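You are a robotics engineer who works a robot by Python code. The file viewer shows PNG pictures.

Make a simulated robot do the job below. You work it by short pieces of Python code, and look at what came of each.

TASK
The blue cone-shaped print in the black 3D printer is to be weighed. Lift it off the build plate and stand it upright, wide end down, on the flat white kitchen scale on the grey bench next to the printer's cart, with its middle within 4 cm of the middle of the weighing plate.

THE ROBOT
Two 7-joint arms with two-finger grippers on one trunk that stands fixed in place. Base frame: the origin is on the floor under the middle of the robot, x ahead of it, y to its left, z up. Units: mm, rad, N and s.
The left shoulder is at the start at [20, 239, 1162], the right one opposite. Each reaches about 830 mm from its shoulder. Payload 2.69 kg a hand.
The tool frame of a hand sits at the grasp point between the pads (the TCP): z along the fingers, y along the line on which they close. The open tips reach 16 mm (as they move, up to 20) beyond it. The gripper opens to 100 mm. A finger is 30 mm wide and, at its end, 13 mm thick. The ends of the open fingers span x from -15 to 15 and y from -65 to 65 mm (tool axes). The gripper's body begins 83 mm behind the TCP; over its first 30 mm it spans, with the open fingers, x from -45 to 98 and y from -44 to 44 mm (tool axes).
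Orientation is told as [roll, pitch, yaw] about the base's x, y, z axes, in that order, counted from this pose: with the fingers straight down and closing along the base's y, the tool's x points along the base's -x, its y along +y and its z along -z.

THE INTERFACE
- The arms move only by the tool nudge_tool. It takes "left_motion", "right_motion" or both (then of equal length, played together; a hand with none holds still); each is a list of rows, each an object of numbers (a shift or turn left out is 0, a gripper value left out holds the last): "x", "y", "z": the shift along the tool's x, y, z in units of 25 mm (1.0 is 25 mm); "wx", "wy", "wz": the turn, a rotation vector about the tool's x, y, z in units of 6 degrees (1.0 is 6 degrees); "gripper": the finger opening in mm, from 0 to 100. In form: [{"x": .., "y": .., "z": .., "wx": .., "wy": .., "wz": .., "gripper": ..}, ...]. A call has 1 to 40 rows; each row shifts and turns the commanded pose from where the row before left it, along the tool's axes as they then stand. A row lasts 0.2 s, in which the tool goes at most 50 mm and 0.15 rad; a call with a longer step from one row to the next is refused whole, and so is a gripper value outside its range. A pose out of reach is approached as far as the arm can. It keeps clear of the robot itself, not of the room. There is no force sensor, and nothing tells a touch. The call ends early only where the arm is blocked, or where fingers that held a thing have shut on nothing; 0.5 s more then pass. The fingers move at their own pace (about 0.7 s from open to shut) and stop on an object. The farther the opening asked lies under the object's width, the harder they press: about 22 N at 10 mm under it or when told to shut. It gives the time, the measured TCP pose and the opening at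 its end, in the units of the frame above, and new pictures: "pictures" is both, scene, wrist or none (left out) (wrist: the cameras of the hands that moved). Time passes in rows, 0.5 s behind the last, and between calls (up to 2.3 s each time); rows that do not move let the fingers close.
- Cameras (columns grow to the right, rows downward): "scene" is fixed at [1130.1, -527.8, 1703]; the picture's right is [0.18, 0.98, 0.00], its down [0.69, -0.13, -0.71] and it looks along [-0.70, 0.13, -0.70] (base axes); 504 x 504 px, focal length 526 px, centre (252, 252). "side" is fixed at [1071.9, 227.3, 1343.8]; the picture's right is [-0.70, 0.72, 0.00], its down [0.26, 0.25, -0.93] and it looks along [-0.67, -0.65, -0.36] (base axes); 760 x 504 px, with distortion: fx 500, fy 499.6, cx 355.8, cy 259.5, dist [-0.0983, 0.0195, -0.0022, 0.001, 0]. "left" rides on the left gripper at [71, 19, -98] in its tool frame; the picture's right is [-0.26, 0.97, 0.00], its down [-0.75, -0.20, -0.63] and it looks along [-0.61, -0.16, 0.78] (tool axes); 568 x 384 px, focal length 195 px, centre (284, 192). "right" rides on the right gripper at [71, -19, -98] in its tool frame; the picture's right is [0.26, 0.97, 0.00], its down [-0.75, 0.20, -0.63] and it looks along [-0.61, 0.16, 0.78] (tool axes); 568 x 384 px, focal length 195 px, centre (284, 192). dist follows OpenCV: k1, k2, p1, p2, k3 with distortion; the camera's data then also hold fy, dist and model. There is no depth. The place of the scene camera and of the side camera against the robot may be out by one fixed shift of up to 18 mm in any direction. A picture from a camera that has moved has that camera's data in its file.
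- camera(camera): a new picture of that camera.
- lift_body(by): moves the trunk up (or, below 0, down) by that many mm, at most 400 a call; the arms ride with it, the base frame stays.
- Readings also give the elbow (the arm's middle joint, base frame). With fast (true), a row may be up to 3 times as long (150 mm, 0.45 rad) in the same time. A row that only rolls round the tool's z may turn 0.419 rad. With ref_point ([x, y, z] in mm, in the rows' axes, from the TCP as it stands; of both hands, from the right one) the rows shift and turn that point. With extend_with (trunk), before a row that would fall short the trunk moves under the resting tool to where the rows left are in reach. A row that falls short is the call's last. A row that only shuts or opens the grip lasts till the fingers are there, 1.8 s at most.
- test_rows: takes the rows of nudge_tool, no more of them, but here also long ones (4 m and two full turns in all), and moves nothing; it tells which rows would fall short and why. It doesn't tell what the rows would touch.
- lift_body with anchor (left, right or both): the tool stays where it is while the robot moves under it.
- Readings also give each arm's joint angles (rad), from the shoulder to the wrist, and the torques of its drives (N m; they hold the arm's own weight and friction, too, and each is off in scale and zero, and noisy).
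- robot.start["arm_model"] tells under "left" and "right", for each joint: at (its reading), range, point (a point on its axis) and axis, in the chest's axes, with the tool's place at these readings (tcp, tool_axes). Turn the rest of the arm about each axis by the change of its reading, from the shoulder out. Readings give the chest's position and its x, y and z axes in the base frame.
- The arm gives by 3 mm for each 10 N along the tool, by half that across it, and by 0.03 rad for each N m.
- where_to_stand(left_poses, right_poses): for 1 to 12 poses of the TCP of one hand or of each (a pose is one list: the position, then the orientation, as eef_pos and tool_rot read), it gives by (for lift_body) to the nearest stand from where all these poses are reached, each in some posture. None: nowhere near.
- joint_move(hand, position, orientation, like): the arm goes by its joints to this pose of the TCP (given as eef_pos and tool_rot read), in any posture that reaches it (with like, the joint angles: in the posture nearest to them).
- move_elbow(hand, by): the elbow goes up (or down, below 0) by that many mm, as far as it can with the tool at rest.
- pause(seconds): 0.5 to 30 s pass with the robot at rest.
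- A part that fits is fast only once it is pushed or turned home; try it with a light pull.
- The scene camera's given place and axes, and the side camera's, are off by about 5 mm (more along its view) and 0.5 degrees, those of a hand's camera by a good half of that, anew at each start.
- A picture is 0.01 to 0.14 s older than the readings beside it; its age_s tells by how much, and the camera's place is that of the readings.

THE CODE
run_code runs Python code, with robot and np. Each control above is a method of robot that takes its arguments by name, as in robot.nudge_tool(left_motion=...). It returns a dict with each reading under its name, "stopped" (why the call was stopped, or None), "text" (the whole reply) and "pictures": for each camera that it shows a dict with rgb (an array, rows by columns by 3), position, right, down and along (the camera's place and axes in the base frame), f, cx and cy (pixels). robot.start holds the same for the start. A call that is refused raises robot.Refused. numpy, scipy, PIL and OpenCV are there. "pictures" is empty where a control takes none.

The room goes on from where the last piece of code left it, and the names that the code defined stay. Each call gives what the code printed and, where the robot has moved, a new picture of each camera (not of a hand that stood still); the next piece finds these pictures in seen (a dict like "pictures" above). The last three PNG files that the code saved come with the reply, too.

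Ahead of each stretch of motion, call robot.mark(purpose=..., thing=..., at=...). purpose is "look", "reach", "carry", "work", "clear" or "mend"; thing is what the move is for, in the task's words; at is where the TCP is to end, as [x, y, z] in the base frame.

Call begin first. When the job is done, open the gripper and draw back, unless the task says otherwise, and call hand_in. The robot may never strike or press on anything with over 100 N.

Request:
begin()

```text
The code runs in /workdir/runs/start0.
clock: 0.0
left_eef_pos: [425.3, -75.9, 1254.2]
left_tool_rot: [0.001, 0.0, -0.003]
left_gripper_width: 99.9
left_joint angles: [2.623, -0.279, 0.782, 0.944, -0.194, -1.628, 0.791]
left_joint torques: [11.86, 7.29, 1.0, -6.22, 0.15, 0.23, 0.01]
left_elbow: [190.6, 130.4, 1413.1]
right_eef_pos: [403.6, -438.8, 1274.3]
right_tool_rot: [0.002, 0.0, 0.001]
right_gripper_width: 100.0
right_joint angles: [2.941, 0.182, -0.421, 1.339, -0.07, -1.531, -0.447]
right_joint torques: [9.61, -6.62, 1.23, -5.56, 0.22, -0.09, -0.08]
right_elbow: [110.1, -308.6, 1465.0]
trunk travel left (down, up): [-389.0, 301.0]
chest position: [19.8, -1.4, 1162.2]
chest axes: [[0.9999, -0.0004, -0.0172], [0.0004, 1.0, 0.0001], [0.0172, -0.0001, 0.9999]]
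at 0 s; pictures: scene, right, left, side
```

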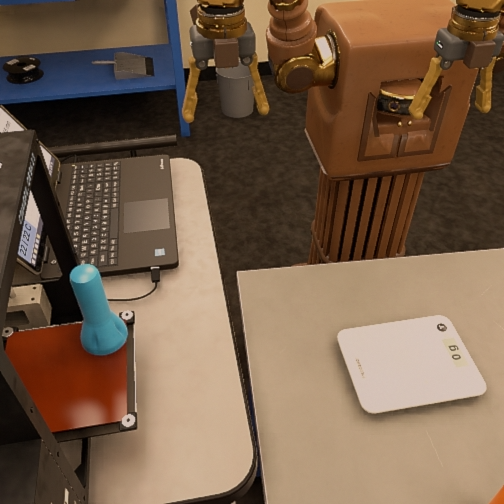

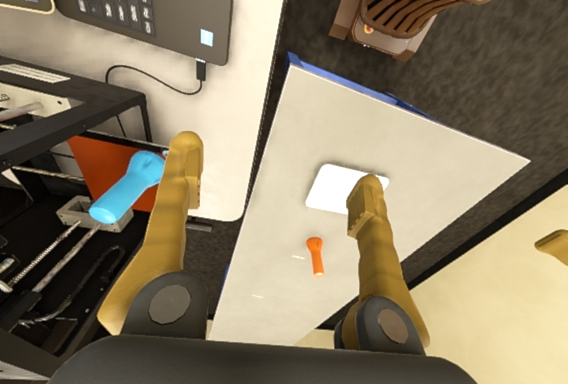

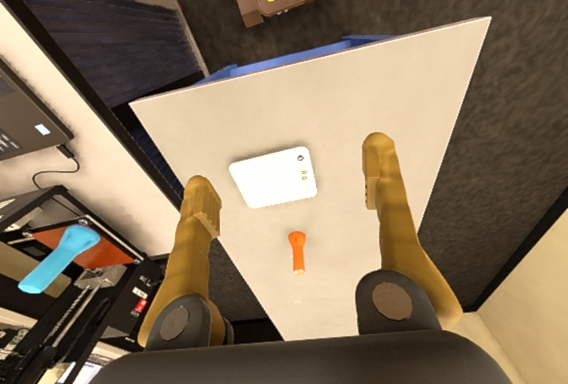

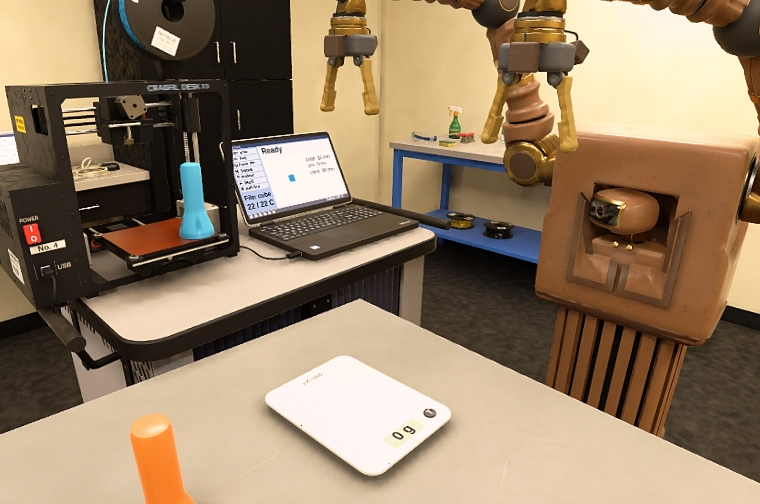

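```python
from PIL import Image
import cv2
S=robot.start
print(S.keys())
P=S['pictures']
for k,v in P.items():
    print(k,{a:(b if a!='rgb' else b.shape) for a,b in v.items()})
print(S['arm_model'])
def crop(pic,box,sc,name,grid=True):
    im=pic['rgb']; x0,y0,x1,y1=box
    c=cv2.resize(np.ascontiguousarray(im[y0:y1,x0:x1]),None,fx=sc,fy=sc,interpolation=cv2.INTER_CUBIC)
    if grid:
        for x in range((x0+19)//20*20,x1,20):
            X=int((x-x0+0.5)*sc); cv2.line(c,(X,0),(X,8),(0,255,0),1); cv2.putText(c,str(x),(X-10,20),0,0.35,(0,255,0),1)
        for y in range((y0+19)//20*20,y1,20):
            Y=int((y-y0+0.5)*sc); cv2.line(c,(0,Y),(8,Y),(0,255,0),1); cv2.putText(c,str(y),(10,Y+4),0,0.35,(0,255,0),1)
    Image.fromarray(c).save(name)
crop(P['scene'],(0,220,180,450),5,'a.png')
crop(P['side'],(0,60,280,320),4,'b.png')
crop(P['right'],(0,60,250,300),4,'c.png')
```

```text
dict_keys(['stopped', 'text', 'clock', 'left_eef_pos', 'left_tool_rot', 'left_gripper_width', 'left_joint angles', 'left_joint torques', 'left_elbow', 'right_eef_pos', 'right_tool_rot', 'right_gripper_width', 'right_joint angles', 'right_joint torques', 'right_elbow', 'trunk travel left (down, up)', 'chest position', 'chest axes', 'pictures', 'arm_model'])
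scene {'position': array([1130.1, -527.8, 1703. ]), 'right': array([0.1802, 0.9836, 0.    ]), 'down': array([ 0.6877, -0.126 , -0.715 ]), 'along': array([-0.7033,  0.1288, -0.6991]), 'f': 526.2, 'cx': 252.0, 'cy': 252.0, 'age_s': 0.128, 'rgb': (504, 504, 3)}
right {'position': array([ 331.8, -457.9, 1373.6]), 'right': array([-0.2562,  0.9666,  0.0013]), 'down': array([0.7514, 0.1983, 0.6293]), 'along': array([ 0.608 ,  0.1623, -0.7771]), 'f': 195.1, 'cx': 284.0, 'cy': 192.0, 'age_s': 0.14, 'rgb': (384, 568, 3)}
left {'position': array([ 354.8,  -58.1, 1351.2]), 'right': array([2.590e-01, 9.659e-01, 1.000e-04]), 'down': array([ 0.7509, -0.2015,  0.6288]), 'along': array([ 0.6074, -0.1627, -0.7776]), 'f': 195.1, 'cx': 284.0, 'cy': 192.0, 'age_s': 0.111, 'rgb': (384, 568, 3)}
side {'position': array([1071.9,  227.3, 1343.8]), 'right': array([-0.6964,  0.7176,  0.    ]), 'down': array([ 0.255 ,  0.2474, -0.9348]), 'along': array([-0.6708, -0.651 , -0.3553]), 'f': 500.0, 'cx': 355.8, 'cy': 259.5, 'fy': 499.6, 'dist': array([-0.0983,  0.0195, -0.0022,  0.001 ,  0.    ]), 'model': 'radial', 'age_s': 0.12, 'rgb': (504, 760, 3)}
{'left': {'at': [2.62288, -0.27995, 0.78226, 0.94352, -0.19338, -1.62857, 0.79116], 'range': [[-1.15192, 2.96706], [-0.40143, 2.56563], [-2.56563, 2.56563], [0.03491, 2.51327], [-2.86234, 2.86234], [-2.00713, 2.00713], [-3.00197, 3.00197]], 'point': [[0.0, 169.9, 0.4], [0.0, 238.9, 0.4], [44.7, 212.2, 81.9], [164.6, 129.8, 257.0], [233.0, 67.3, 293.7], [374.5, -76.5, 310.0], [376.3, -76.5, 255.0]], 'axis': [[0.0, -1.0, 0.0001], [-0.8768, 0.0, 0.4808], [-0.4621, 0.2762, -0.8427], [0.7123, 0.6817, -0.1671], [-0.699, 0.7106, -0.0803], [-0.7113, -0.7024, -0.0249], [-0.0336, -0.0013, 0.9994]], 'slides': [False, False, False, False, False, False, False], 'tcp':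 [381.4, -76.3, 105.1], 'tool_axes': [[-0.9994, 0.0008, -0.0336], [0.0007, 1.0, 0.0013], [0.0336, 0.0013, -0.9994]]}, 'right': {'at': [2.94036, 0.18117, -0.4208, 1.33884, -0.07034, -1.53083, -0.44768], 'range': [[-1.15192, 2.96706], [-0.40143, 2.56563], [-2.56563, 2.56563], [0.03491, 2.51327], [-2.86234, 2.86234], [-2.00713, 2.00713], [-3.00197, 3.00197]], 'point': [[0.0, -169.7, 0.4], [0.0, -238.7, 0.5], [17.4, -256.1, 94.0], [84.1, -308.7, 305.2], [169.1, -352.3, 333.6], [351.6, -439.8, 331.5], [353.4, -439.7, 276.5]], 'axis': [[0.0, -1.0, 0.0001], [0.9831, 0.0, -0.1829], [0.1799, -0.18, 0.9671], [0.4317, 0.8978, 0.0868], [0.9016, -0.4325, -0.0105], [-0.4326, -0.9014, -0.0166], [0.0338, 0.0022, -0.9994]], 'slides': [False, False, False, False, False, False, False], 'tcp': [358.5, -439.4, 126.6], 'tool_axes': [[-0.9994, 0.0001, -0.0338], [0.0001, 1.0, 0.0022], [0.0338, 0.0022, -0.9994]]}}
at 0 s; pictures: a.png, b.png, c.png
```

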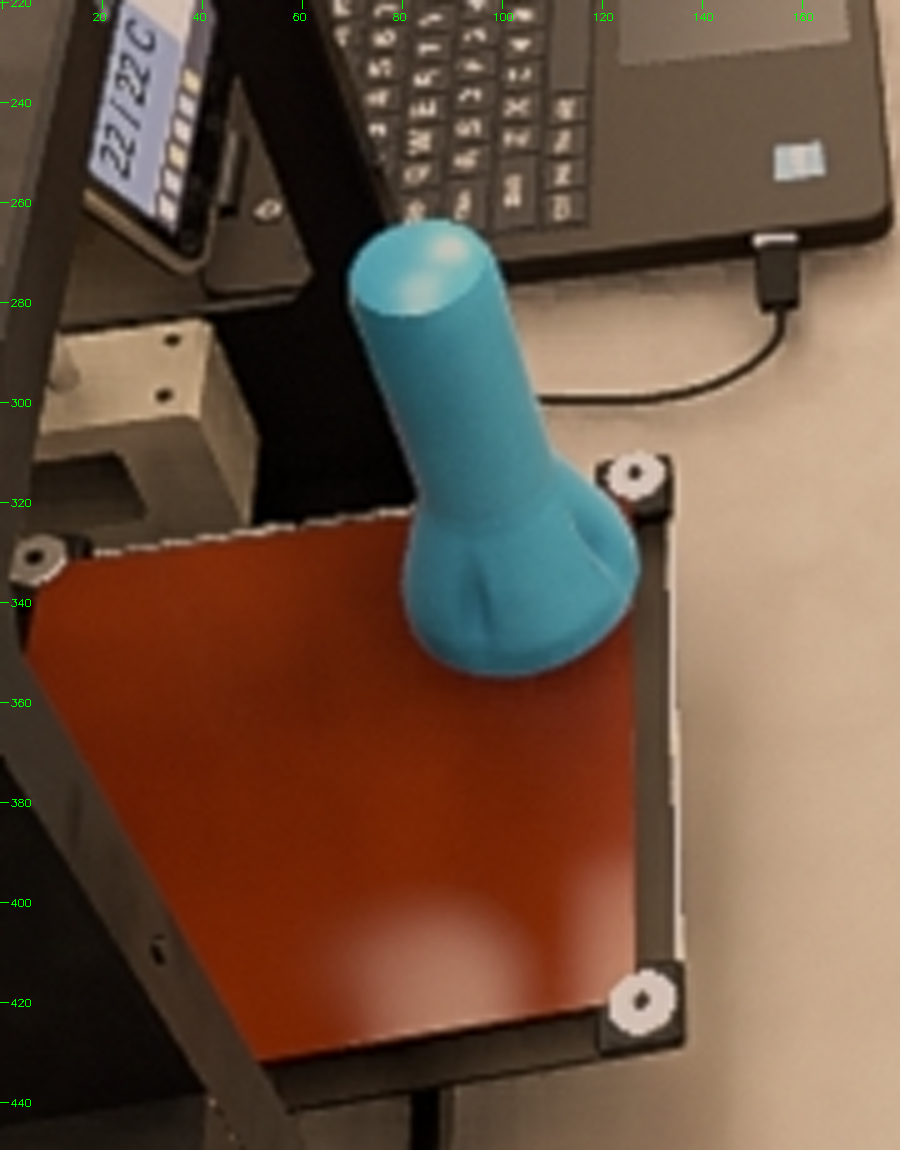

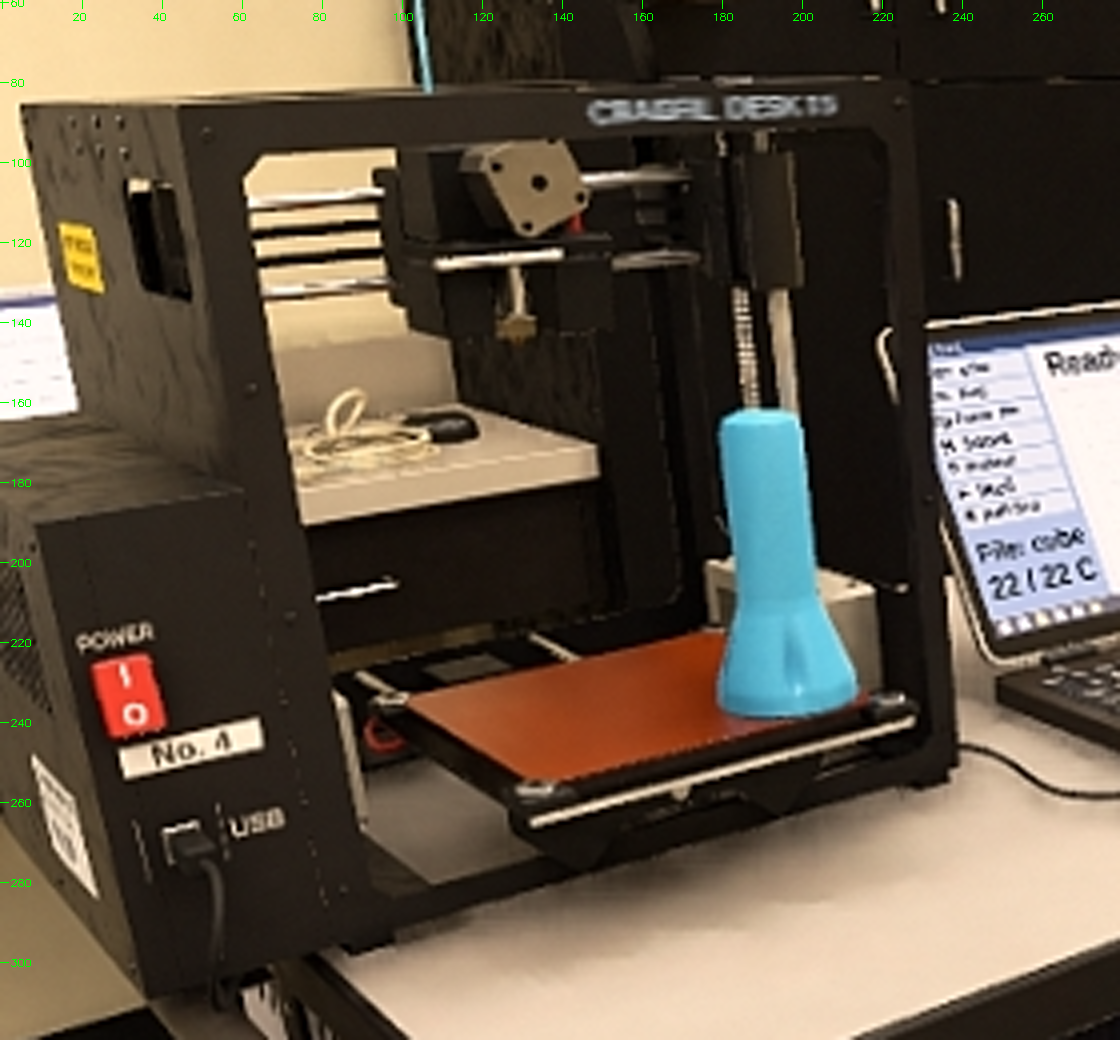

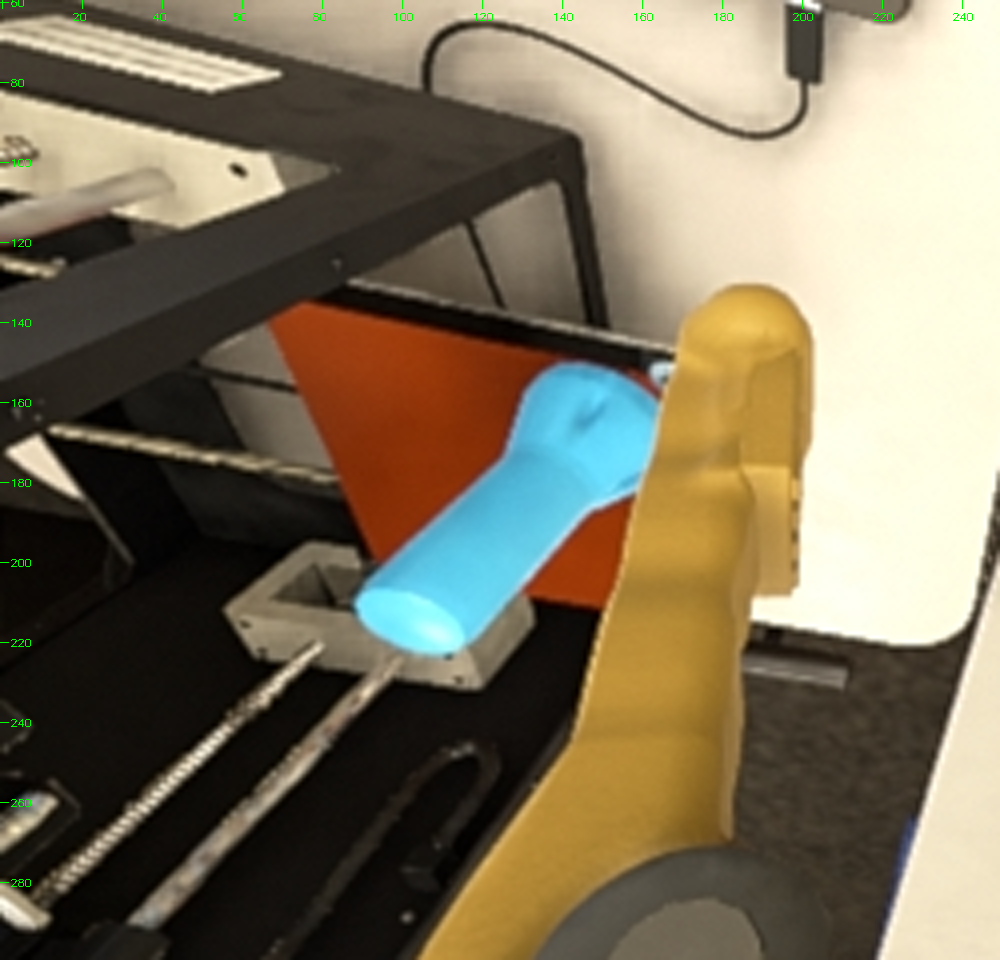

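```python
crop(P['scene'],(220,240,504,440),4,'a.png')
crop(P['side'],(240,280,480,490),5,'b.png')
crop(P['left'],(0,80,340,310),4,'c.png')
```

```text
at 0 s; pictures: a.png, b.png, c.png
```

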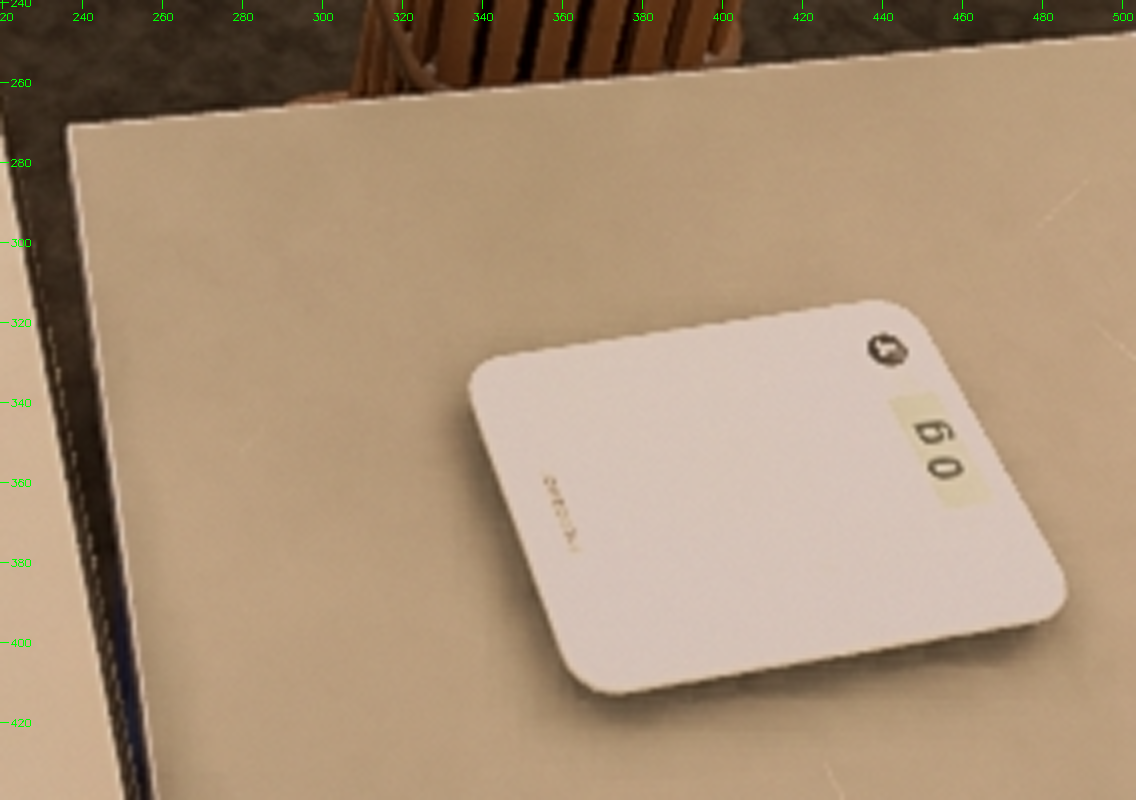

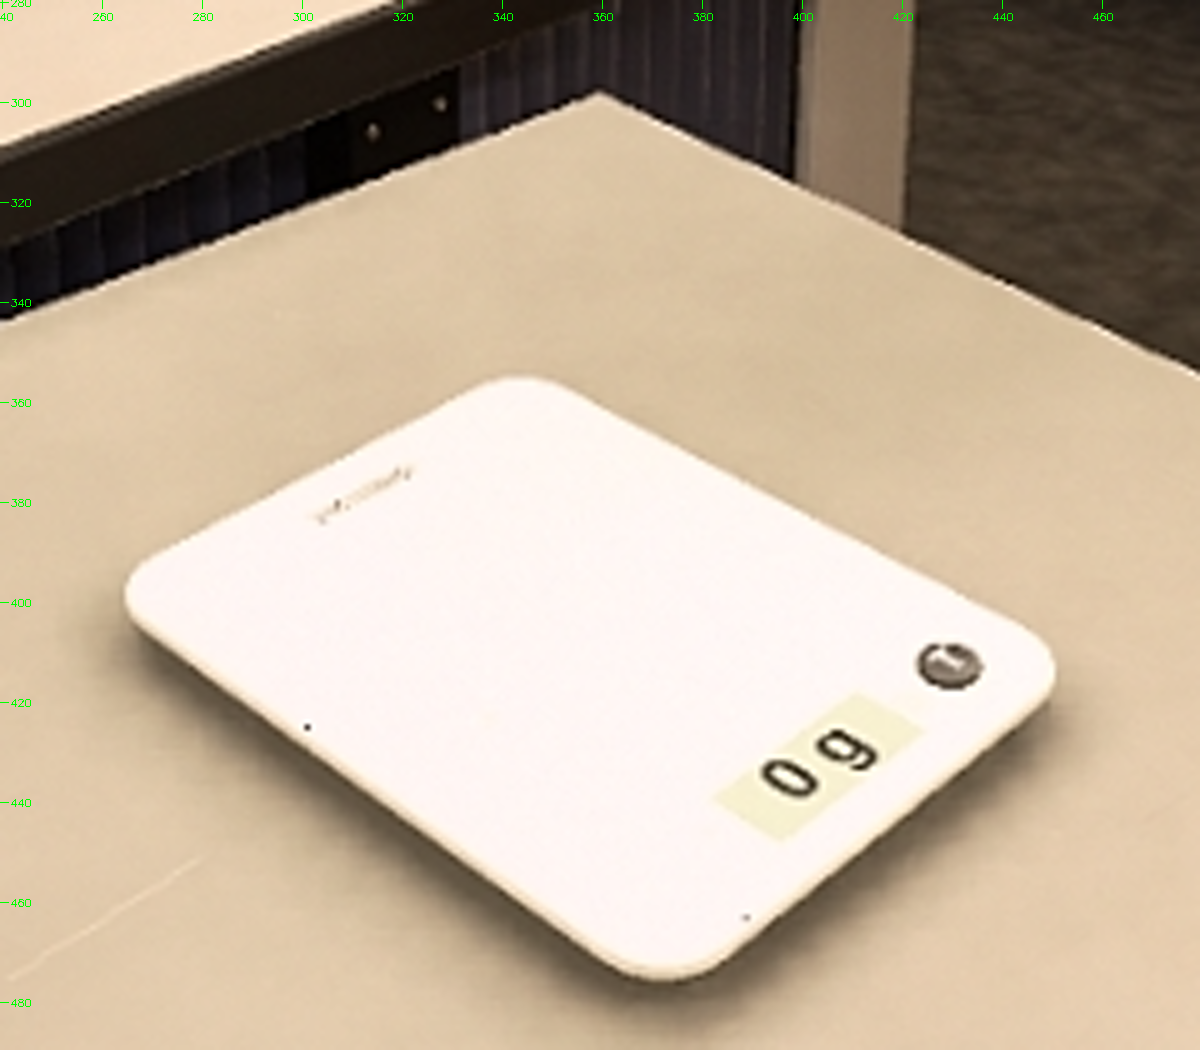

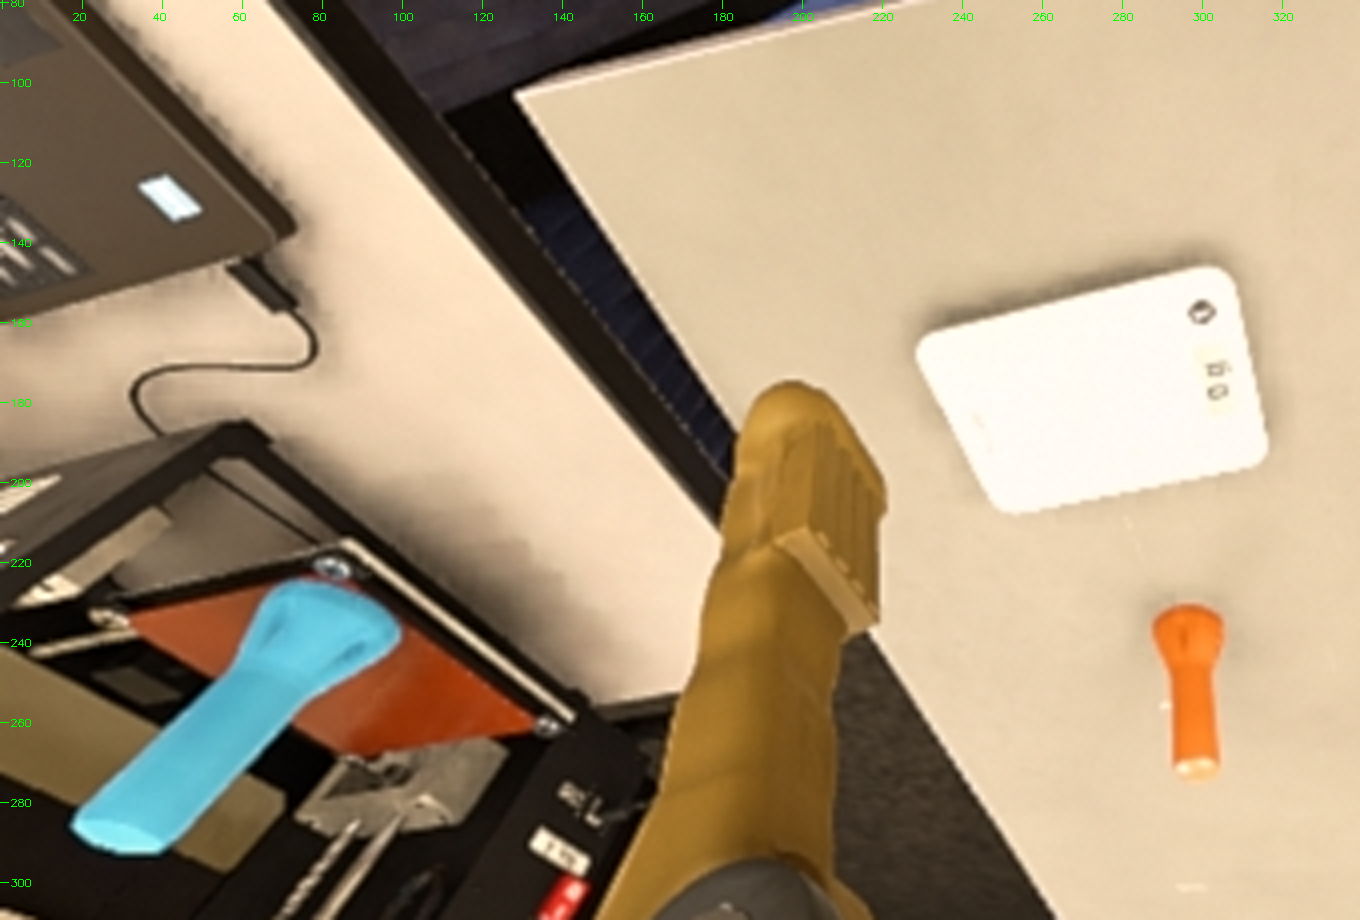

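```python
crop(P['right'],(170,10,410,290),4,'a.png')
crop(P['side'],(230,0,450,280),4,'b.png')
crop(P['scene'],(0,0,290,280),4,'c.png')
```

```text
at 0 s; pictures: a.png, b.png, c.png
```

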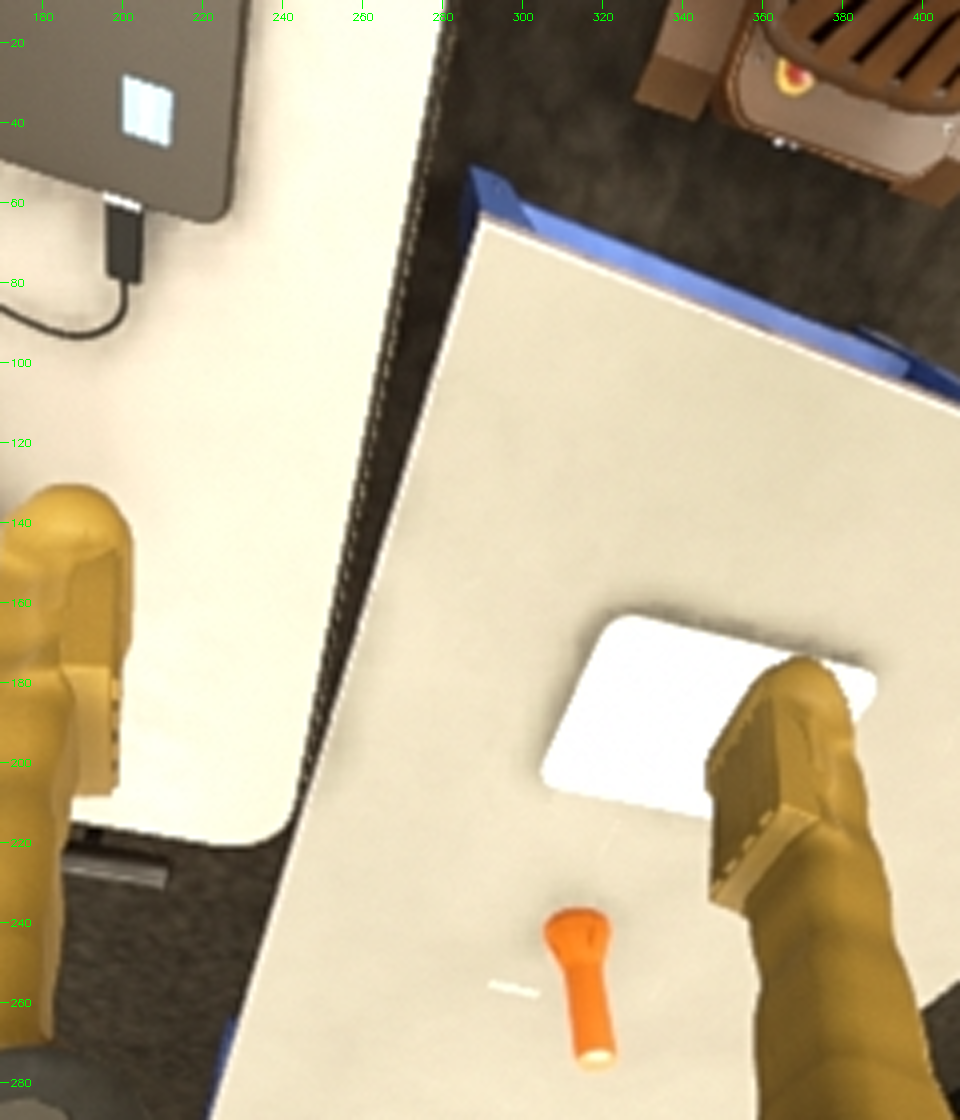

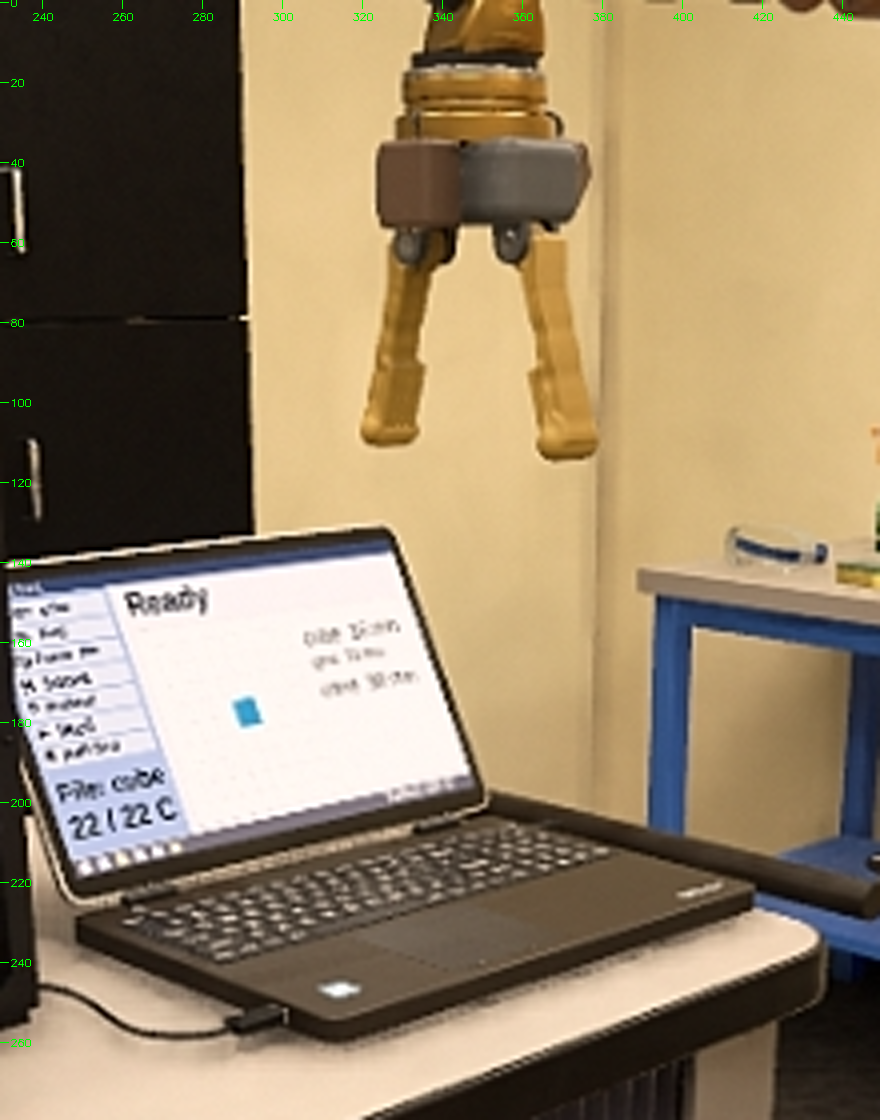

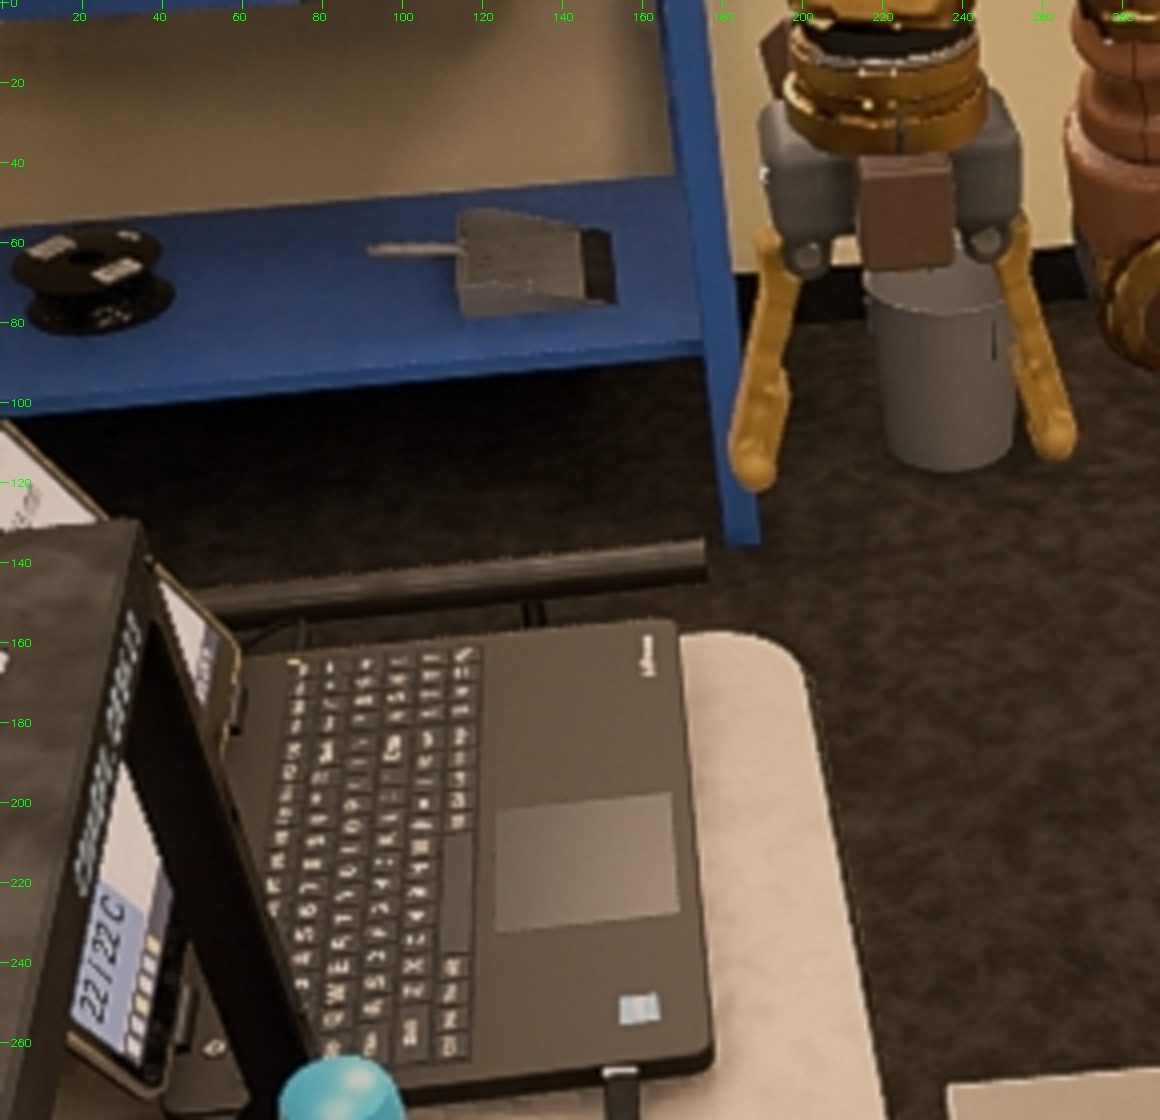

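```python
from scipy.optimize import least_squares
from scipy.spatial.transform import Rotation as Rot
np.set_printoptions(precision=1,suppress=True,linewidth=150)
def camR(c):
    R=np.array([c['right'],c['down'],c['along']]); u,s,vt=np.linalg.svd(R); return u@vt
def proj(c,X,d=np.zeros(6)):
    R=Rot.from_rotvec(d[3:]).as_matrix()@camR(c)
    q=(np.atleast_2d(X)-(c['position']+d[:3]))@R.T
    x=q[:,0]/q[:,2];y=q[:,1]/q[:,2]
    if 'dist' in c:
        k1,k2,p1,p2,k3=c['dist'];r2=x*x+y*y;k=1+k1*r2+k2*r2**2+k3*r2**3
        x,y=x*k+2*p1*x*y+p2*(r2+2*x*x),y*k+p1*(r2+2*y*y)+2*p2*x*y
    return np.c_[c['f']*x+c['cx'],c.get('fy',c['f'])*y+c['cy']]
def ray(c,uv,d=np.zeros(6)):
    R=Rot.from_rotvec(d[3:]).as_matrix()@camR(c)
    K=np.array([[c['f'],0,c['cx']],[0,c.get('fy',c['f']),c['cy']],[0,0,1.]])
    n=cv2.undistortPoints(np.array([[uv]],float),K,np.array(c.get('dist',np.zeros(5)),float))[0,0]
    v=R.T@np.array([n[0],n[1],1]);return c['position']+d[:3],v/np.linalg.norm(v)
def tri(rs):
    A=sum(np.eye(3)-np.outer(v,v) for o,v in rs);b=sum((np.eye(3)-np.outer(v,v))@o for o,v in rs);return np.linalg.solve(A,b)
obs={
'top':dict(scene=(85,273.6),side=(190,163.7),right=(102.7,215),left=(29.5,288.7)),
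'wA':dict(scene=(127,314.8),side=(222,234.7),left=(83,221.8),right=(166,153.3)),
'wB':dict(scene=(128.4,420),side=(134.2,257),left=(136.8,261.3)),
'wC':dict(scene=(7,331.4),left=(27,233.8)),
'bench':dict(scene=(237,271.5),side=(360,298.4),left=(128.8,103.3),right=(290.3,64.5)),
'btn':dict(scene=(441.8,327.5),side=(430,413),left=(300.5,158)),
'zero':dict(scene=(456.3,357),side=(398,435.8),left=(304.3,178)),
'stick':dict(scene=(159.8,252.2),left=(42.5,129.3),right=(207,37.6),side=(314.5,247.4)),
'otop':dict(side=(150,426),left=(299,272),right=(319,274.5)),
'ftop':dict(scene=(35.5,130),side=(227,80)),
'fbot':dict(right=(144,92),left=(61,185.5)),
}
for k,o in obs.items():
    X=tri([ray(P[c],uv) for c,uv in o.items()]);print(k,X,{c:proj(P[c],X)[0]-uv for c,uv in o.items()})
cams=['scene','side','left','right']
names=list(obs)
rt=np.array(S['right_eef_pos']);lt=np.array(S['left_eef_pos'])
known=[('scene',rt+[0,0,-10],((187.7+263)/2,(114.5+107)/2)),('side',rt+[0,0,-10],((327.5+372)/2,(108+111.5)/2))]
for c,X,uv in known: print(c,proj(P[c],X),uv)
def res(p):
    D={c:p[6*i:6*i+6] for i,c in enumerate(cams)};Xs=p[24:].reshape(-1,3);r=[]
    for X,k in zip(Xs,names):
        for c,uv in obs[k].items(): r+=list((proj(P[c],X,D[c])[0]-uv)/0.7)
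    for c,X,uv in known: r+=list((proj(P[c],X,D[c])[0]-uv)/1.2)
    for c in cams:
        r+=list(D[c][:3]/(10 if c in('scene','side') else 2.5))+list(D[c][3:]/(0.007 if c in('scene','side') else 0.004))
    return np.array(r)
p0=np.r_[np.zeros(24),np.concatenate([tri([ray(P[c],uv) for c,uv in obs[k].items()]) for k in names])]
sol=least_squares(res,p0,x_scale='jac')
D={c:sol.x[6*i:6*i+6] for i,c in enumerate(cams)};PT=dict(zip(names,sol.x[24:].reshape(-1,3)))
print(sol.cost)
for c in cams: print(c,D[c][:3],np.degrees(D[c][3:]))
for k in names: print(k,PT[k],{c:proj(P[c],PT[k],D[c])[0]-uv for c,uv in obs[k].items()})
```

```text
top [ 605.7 -664.1 1172.9] {'scene': array([0.4, 4.3]), 'side': array([3. , 2.8]), 'right': array([-0.8,  3.1]), 'left': array([-6.1,  2.7])}
wA [ 568.9 -631.3 1030.6] {'scene': array([-0.4,  3.9]), 'side': array([2.9, 1.1]), 'left': array([-4.7,  1. ]), 'right': array([1.3, 2. ])}
wB [ 754.3 -629.4 1031.1] {'scene': array([1.2, 3.4]), 'side': array([2.9, 1.9]), 'left': array([-2.5,  2.1])}
wC [ 567.8 -813.  1029.2] {'scene': array([2.9, 3.7]), 'left': array([-4.6,  0.7])}
bench [ 378.  -426.2  894.6] {'scene': array([-1.9,  3.3]), 'side': array([ 2.6, -0.3]), 'left': array([-3.8, -0.2]), 'right': array([2.4, 2.2])}
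btn [604.1 -78.9 915.8] {'scene': array([-3.2,  2.3]), 'side': array([ 4.6, -1.6]), 'left': array([1.1, 1.4])}
zero [668.6 -81.4 914.5] {'scene': array([-3.6,  2.2]), 'side': array([ 4.8, -1.2]), 'left': array([1.1, 1.5])}
stick [ 370.1 -574.8  969.2] {'scene': array([-0.4,  3.8]), 'left': array([-6. ,  0.5]), 'right': array([1.4, 2. ]), 'side': array([2.7, 0. ])}
otop [ 937.9 -169.5 1027.3] {'side': array([4.4, 5.2]), 'left': array([-1.4,  0.2]), 'right': array([0.1, 1.5])}
ftop [ 490.  -698.4 1333.7] {'scene': array([-0.6,  3.5]), 'side': array([ 1.3, -1.8])}
fbot [ 498.6 -710.7  935.9] {'right': array([-0.1,  2.5]), 'left': array([-1. , -1.7])}
scene [[224.5 126.9]] (225.35, 110.75)
side [[349.  117.2]] (349.75, 109.75)
12.140781935431292
scene [  2.1  -0.6 -18.2] [ 0.4  0.3 -0.1]
side [  5.2   3.9 -11.9] [ 0.  -0.1  0.2]
left [ 0.4  1.2 -0.6] [-0.   0.  -0.1]
right [ 2.5  1.  -1.3] [ 0.2 -0.1  0. ]
top [ 612.5 -667.5 1163.4] {'scene': array([-0.3, -0.7]), 'side': array([-0.2,  0.4]), 'right': array([ 0.1, -0.3]), 'left': array([0.5, 0.4])}
wA [ 575.2 -635.2 1018.8] {'scene': array([-0.2,  0.2]), 'side': array([-0.3, -0.4]), 'left': array([-0.3,  0.1]), 'right': array([ 0.7, -0.3])}
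wB [ 759.7 -634.9 1018.5] {'scene': array([0.2, 0.2]), 'side': array([0., 0.]), 'left': array([-0.5,  0.1])}
wC [ 574.  -820.3 1018. ] {'scene': array([0.1, 0.2]), 'left': array([-0.2,  0. ])}
bench [ 381.2 -429.1  878. ] {'scene': array([-0.3, -0.2]), 'side': array([0.2, 0.1]), 'left': array([0.1, 0.1]), 'right': array([-0. ,  0.1])}
btn [609.4 -80.4 898. ] {'scene': array([-0. , -0.1]), 'side': array([-0. ,  0.1]), 'left': array([0. , 0.1])}
zero [674.5 -82.8 897.5] {'scene': array([-0., -0.]), 'side': array([-0.1, -0. ]), 'left': array([ 0.2, -0.1])}
stick [ 373.1 -579.7  953.8] {'scene': array([ 0., -0.]), 'left': array([0.3, 0.3]), 'right': array([-0.2, -0.2]), 'side': array([ 0.3, -0.1])}
otop [ 945.3 -165.5 1021.8] {'side': array([0.1, 0. ]), 'left': array([ 0.1, -0.1]), 'right': array([-0.3,  0.3])}
ftop [ 493.8 -701.  1316.9] {'scene': array([-0. ,  0.1]), 'side': array([ 0.1, -0.2])}
fbot [ 499.3 -707.6  935.6] {'right': array([-0.2,  0.9]), 'left': array([-0.3, -1.1])}
at 0 s; pictures: none, as the robot has not moved
```

```python
def hit(c,uv,z,d=None,ax=2):
    o,v=ray(P[c],uv,D[c]) if isinstance(c,str) else ray(c,uv,d)
    return o+v*(z-o[ax])/v[ax]
# scale outline
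for c,box,thr in [('scene',(320,300,500,430),None),('side',(250,340,470,490),None),('left',(222,135,330,215),None)]:
    im=P[c]['rgb'].astype(float);x0,y0,x1,y1=box
    b=im[y0:y1,x0:x1,2]
    hi=np.percentile(b,90);lo=np.percentile(b,30)
    m=(b>(hi+lo)/2).astype(np.uint8)
    cs,_=cv2.findContours(m,cv2.RETR_EXTERNAL,cv2.CHAIN_APPROX_NONE);cc=max(cs,key=cv2.contourArea)[:,0]+[x0+.5,y0+.5]
    W=np.array([hit(c,u,897.8)[:2] for u in cc],np.float32)
    print(c,cv2.minAreaRect(W))
# print silhouette
def bluemask(im):
    im=im.astype(int);return ((im[...,2]-im[...,0]>35)&(im[...,1]-im[...,0]>25)&(im[...,1]>0.75*im[...,2])).astype(np.uint8)
m=bluemask(P['side']['rgb'])
for y in range(160,242,3):
    xs=np.where(m[y,170:225])[0]
    if len(xs):
        a=ray(P['side'],(170+xs[0],y+.5),D['side']);b=ray(P['side'],(170+xs[-1]+1,y+.5),D['side'])
        n=np.array([612.5,-667.5,0])-a[0];n[2]=0;n/=np.linalg.norm(n)
        f=lambda r:r[0]+r[1]*((np.array([612.5,-667.5,0])-r[0])@n)/(r[1]@n)
        print(y,(f(a)+f(b))/2,np.linalg.norm(f(a)-f(b)).round(1))
# printer frame on the plane y=-703
for n,uv in dict(tl=(46,86),tr=(227,80),itl=(61,98),itr=(220,91),ibl=(92,283),ibr=(230,248),br=(239,251)).items():
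    print(n,hit('side',uv,-703,ax=1))
print('scene front edge',hit('scene',(0,292),1317),hit('scene',(35.5,130),1317))
print('nozzle',hit('side',(129,145),667,ax=0))
```

```text
scene ((666.2445068359375, -167.4046630859375), (170.86788940429688, 220.4805145263672), 0.013233409263193607)
side ((666.7138061523438, -164.78350830078125), (220.9121551513672, 170.9908447265625), 89.98101043701172)
left ((663.7772827148438, -166.58953857421875), (220.56607055664062, 171.32659912109375), 89.88959503173828)
163 [ 612.1 -667.3 1164.5] 30.1
166 [ 611.7 -667.1 1158.7] 39.6
169 [ 612.2 -667.4 1152.8] 39.7
172 [ 612.7 -667.6 1147. ] 39.8
175 [ 612.4 -667.5 1141. ] 41.8
178 [ 613.  -667.7 1135.1] 41.8
181 [ 612.7 -667.6 1129.2] 40.0
184 [ 612.3 -667.4 1123.1] 42.0
187 [ 612.  -667.3 1117.1] 40.2
190 [ 612.6 -667.5 1111.1] 40.3
193 [ 612.3 -667.4 1105. ] 42.3
196 [ 612.  -667.2 1098.9] 40.5
199 [ 611.7 -667.1 1092.8] 38.6
202 [ 612.2 -667.4 1086.7] 38.7
205 [ 612.8 -667.7 1080.6] 38.8
208 [ 613.4 -667.9 1074.5] 38.8
211 [ 612.2 -667.3 1068.2] 42.8
214 [ 611.9 -667.2 1061.9] 44.9
217 [ 611.6 -667.  1055.7] 50.9
220 [ 611.3 -666.9 1049.3] 53.0
223 [ 611.8 -667.1 1043.1] 57.0
226 [ 611.5 -667.  1036.7] 63.0
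229 [ 612.  -667.3 1030.4] 67.1
232 [ 612.6 -667.6 1024.1] 67.2
235 [ 614.1 -668.3 1017.9] 61.4
238 [ 618.3 -670.5 1011.9] 37.6
tl [ 837.5 -703.  1317.9]
tr [ 492.9 -703.  1316.6]
itl [ 817.3 -703.  1297.8]
itr [ 511.2 -703.  1295.5]
ibl [ 822.1 -703.   965.2]
ibr [ 518.3 -703.   958. ]
br [ 495.6 -703.   945. ]
scene front edge [ 776.  -702.6 1317. ] [ 493.7 -701.  1317. ]
nozzle [ 667.  -820.  1192.6]
at 0 s; pictures: none, as the robot has not moved
```

```python
from scipy.spatial.transform import Slerp
R0=np.diag([-1.,1,-1])
def Rof(rpy): return Rot.from_euler('xyz',rpy).as_matrix()@R0
def rpyof(R): return Rot.from_matrix(R@R0.T).as_euler('xyz')
def Rg(az,down): return Rof([0,-np.radians(90-down),np.radians(az)])
def rows_from(p,R,poses,grips=None):
    out=[]
    for i,(q,Q) in enumerate(poses):
        d=R.T@(q-p)/25;w=Rot.from_matrix(R.T@Q).as_rotvec()/np.radians(6)
        r=dict(x=float(d[0]),y=float(d[1]),z=float(d[2]),wx=float(w[0]),wy=float(w[1]),wz=float(w[2]))
        if grips is not None and grips[i] is not None: r['gripper']=float(grips[i])
        out.append(r);p,R=q,Q
    return out
def ease(n): 
    t=np.arange(1,n+1)/n;return 0.35*t+0.65*(3*t*t-2*t**3)
def line(p,R,q,Q,n,e=True):
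    sl=Slerp([0,1],Rot.from_matrix([R,Q]));ts=np.clip(ease(n) if e else np.arange(1,n+1)/n,0,1)
    return [(p+(q-p)*t,sl(t).as_matrix()) for t in ts]
p_s=np.array(S['right_eef_pos']);R_s=Rof(S['right_tool_rot'])
G=np.array([612.3,-667.4,1122])
for az,dn,az2 in [(-50,30,10),(-50,40,10),(-55,35,15),(-50,45,0)]:
    RG=Rg(az,dn);pre=G-75*RG[:,2];RP=Rg(az2,dn)
    L=G+[0,0,35];M=np.array([640,-400,1150.]);A=np.array([666,-170,1040.]);B=np.array([666,-170,1004.])
    RM=Rg((az+az2)/2,dn)
    ps=line(p_s,R_s,pre,RG,13)+line(pre,RG,G,RG,3)+line(G,RG,L,RG,2)+line(L,RG,M,RM,8,False)+line(M,RM,A,RP,8,False)+line(A,RP,B,RP,2)
    r=robot.test_rows(right_motion=rows_from(p_s,R_s,ps));print(az,dn,az2,r['text'])
print(r.keys())
```

```text
-50 30 10 every row is in reach
-50 40 10 every row is in reach
-55 35 15 every row is in reach
-50 45 0 every row is in reach
dict_keys(['stopped', 'text', 'every row is in reach', 'pictures'])
at 0 s; pictures: scene, side
```

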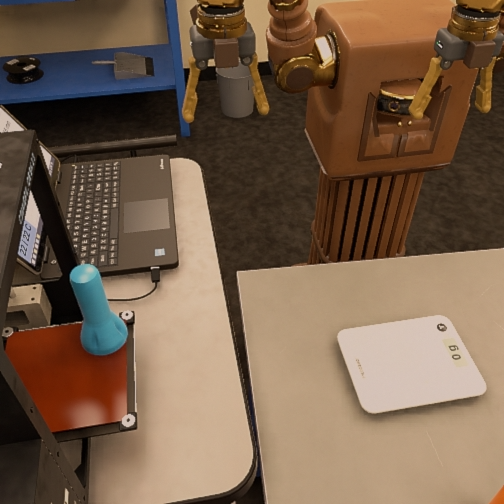

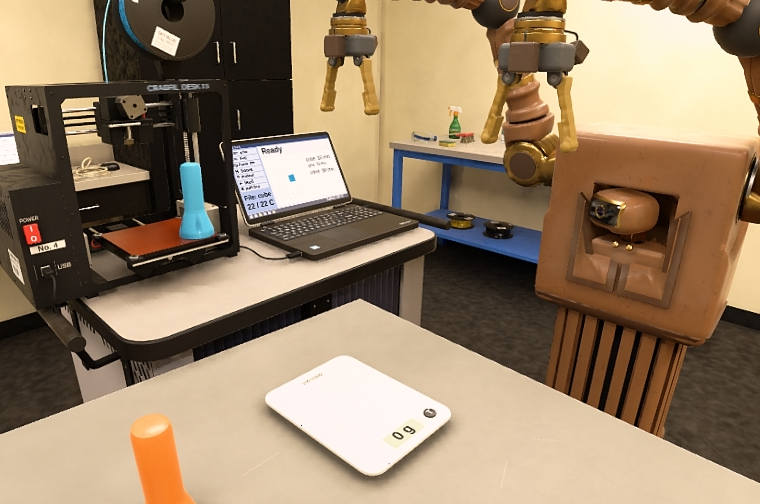

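```python
RG=Rg(-52,30);G=np.array([612.3,-667.4,1120]);pre=G-70*RG[:,2]
ps=line(p_s,R_s,pre,RG,13)
# clearance of the hand's corners to the printer's near post and to the print
pts=np.array([[x,y,z] for x in(-15,15) for y in(-65,65) for z in(18,-30)]+[[x,y,z] for x in(-45,98) for y in(-55,55) for z in(-83,-140)])
for q,Q in ps[6:]:
    W=q+pts@Q.T
    print(q,np.hypot(W[:,0]-np.clip(W[:,0],493,518),W[:,1]+702).min().round(),(np.hypot(W[:,0]-G[0],W[:,1]-G[1]).min()-20).round())
robot.mark(purpose='reach',thing='blue cone-shaped print',at=[float(v) for v in G])
r=robot.nudge_tool(right_motion=rows_from(p_s,R_s,ps,[None]*4+[95,90,85]+[None]*6))
print(r['text'])
cp,cR=pre,RG
```

```text
[ 498.  -538.4 1208.6] 96.0 120.0
[ 515.1 -556.5 1196.6] 79.0 103.0
[ 531.4 -573.6 1185.4] 63.0 88.0
[ 546.1 -589.1 1175.1] 50.0 75.0
[ 558.7 -602.4 1166.4] 39.0 66.0
[ 568.5 -612.8 1159.5] 34.0 59.0
[ 575.  -619.6 1155. ] 31.0 55.0
clock: 4.3
left_eef_pos: [425.5, -75.8, 1254.2]
left_tool_rot: [0.003, 0.002, -0.003]
left_gripper_width: 99.9
left_joint angles: [2.621, -0.281, 0.78, 0.941, -0.192, -1.632, 0.791]
left_joint torques: [11.84, 7.64, 1.09, -6.2, 0.11, 0.21, 0.01]
left_elbow: [190.0, 129.5, 1415.1]
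right_eef_pos: [571.2, -620.7, 1156.0]
right_tool_rot: [-0.006, -1.044, -0.907]
right_gripper_width: 85.2
right_joint angles: [2.382, 0.049, -0.761, 1.487, 0.218, -0.04, 0.332]
right_joint torques: [15.43, -5.57, -3.19, -4.94, 0.21, 0.91, -0.1]
right_elbow: [255.1, -275.1, 1381.2]
right joints allow a turn about the tool's z of: [3.491, -4.712]
trunk travel left (down, up): [-389.0, 301.0]
chest position: [19.7, -1.5, 1162.2]
chest axes: [[0.9998, -0.0003, -0.0174], [0.0003, 1.0, 0.0002], [0.0174, -0.0002, 0.9998]]
at 4 s; pictures: scene, right, side
```

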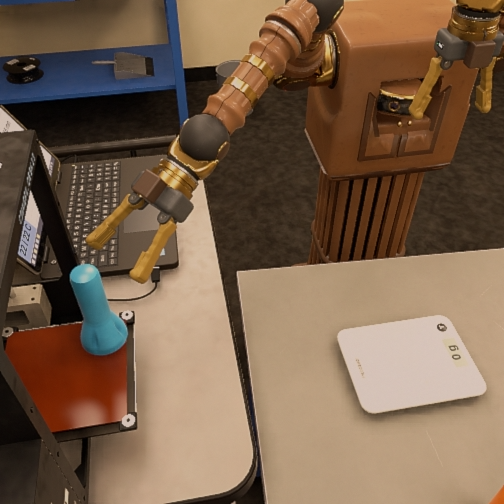

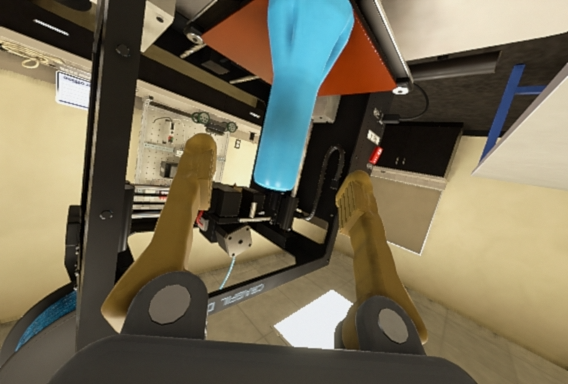

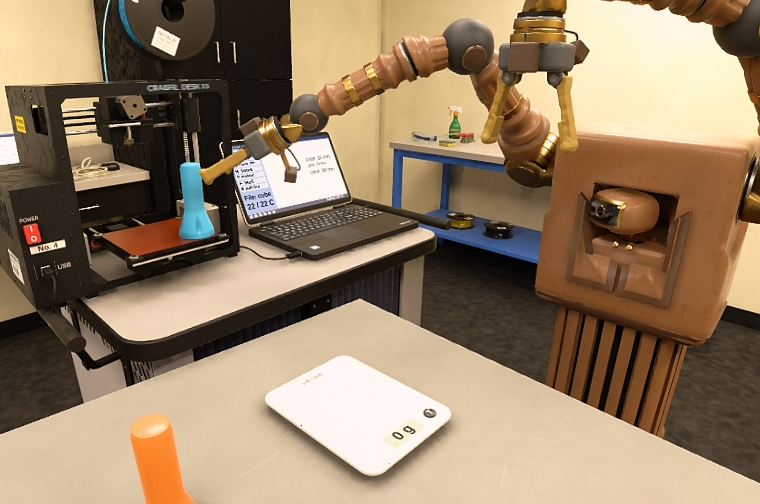

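```python
r1=r;P1=dict(seen)
c=seen['right'];print({a:b for a,b in c.items() if a!='rgb'})
m=bluemask(c['rgb'])
E=[]
for y in range(95,175,6):
    xs=np.where(m[y,230:340])[0];E+=[(230+xs[0],y+.5),(230+xs[-1]+1,y+.5)]
def rs(p,d):
    out=[]
    for uv in E:
        o,v=ray(c,uv,d);n=np.array([-v[1],v[0]]);n/=np.linalg.norm(n);out.append(abs((p[:2]-o[:2])@n)-p[2])
    return out
for d in (np.zeros(6),D['right']*[0,0,0,1,1,1]):
  for rad in (19.5,20,20.5):
    s=least_squares(lambda p:rs(np.r_[p,rad],d),G[:2]);print(rad,s.x,np.abs(s.fun).max())
for k in('top','wA','wB','wC'):print(k,proj(c,PT[k]))
im=cv2.resize(c['rgb'],None,fx=2,fy=2,interpolation=cv2.INTER_CUBIC)
for z,rad in[(1160,20),(1120,20),(1072,20),(1028,33.5),(1016,33.5)]:
    a=np.linspace(0,6.283,50);W=np.c_[G[0]+rad*np.cos(a),G[1]+rad*np.sin(a),z+0*a]
    cv2.polylines(im,[(proj(c,W)*2).astype(np.int32)],True,(255,0,0),1)
Image.fromarray(im).save('a.png')
```

```text
{'position': array([ 482.3, -536. , 1143.2]), 'right': array([ 0.7,  0.7, -0.2]), 'down': array([0.1, 0.3, 1. ]), 'along': array([ 0.7, -0.7,  0.1]), 'f': 195.1, 'cx': 284.0, 'cy': 192.0, 'age_s': 0.116}
19.5 [ 605.3 -665. ] 0.619834818028508
20 [ 608.4 -668.3] 0.6357280186870895
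20.5 [ 611.6 -671.6] 0.6516212193456568
19.5 [ 605.7 -664.7] 0.6230962391857133
20 [ 608.9 -668. ] 0.6390730655822523
20.5 [ 612.  -671.3] 0.655049891978706
top [[276.7 185.2]]
wA [[321.5 -39.9]]
wB [[399.4  91.8]]
wC [[197.8  39.8]]
at 4 s; pictures: a.png
```

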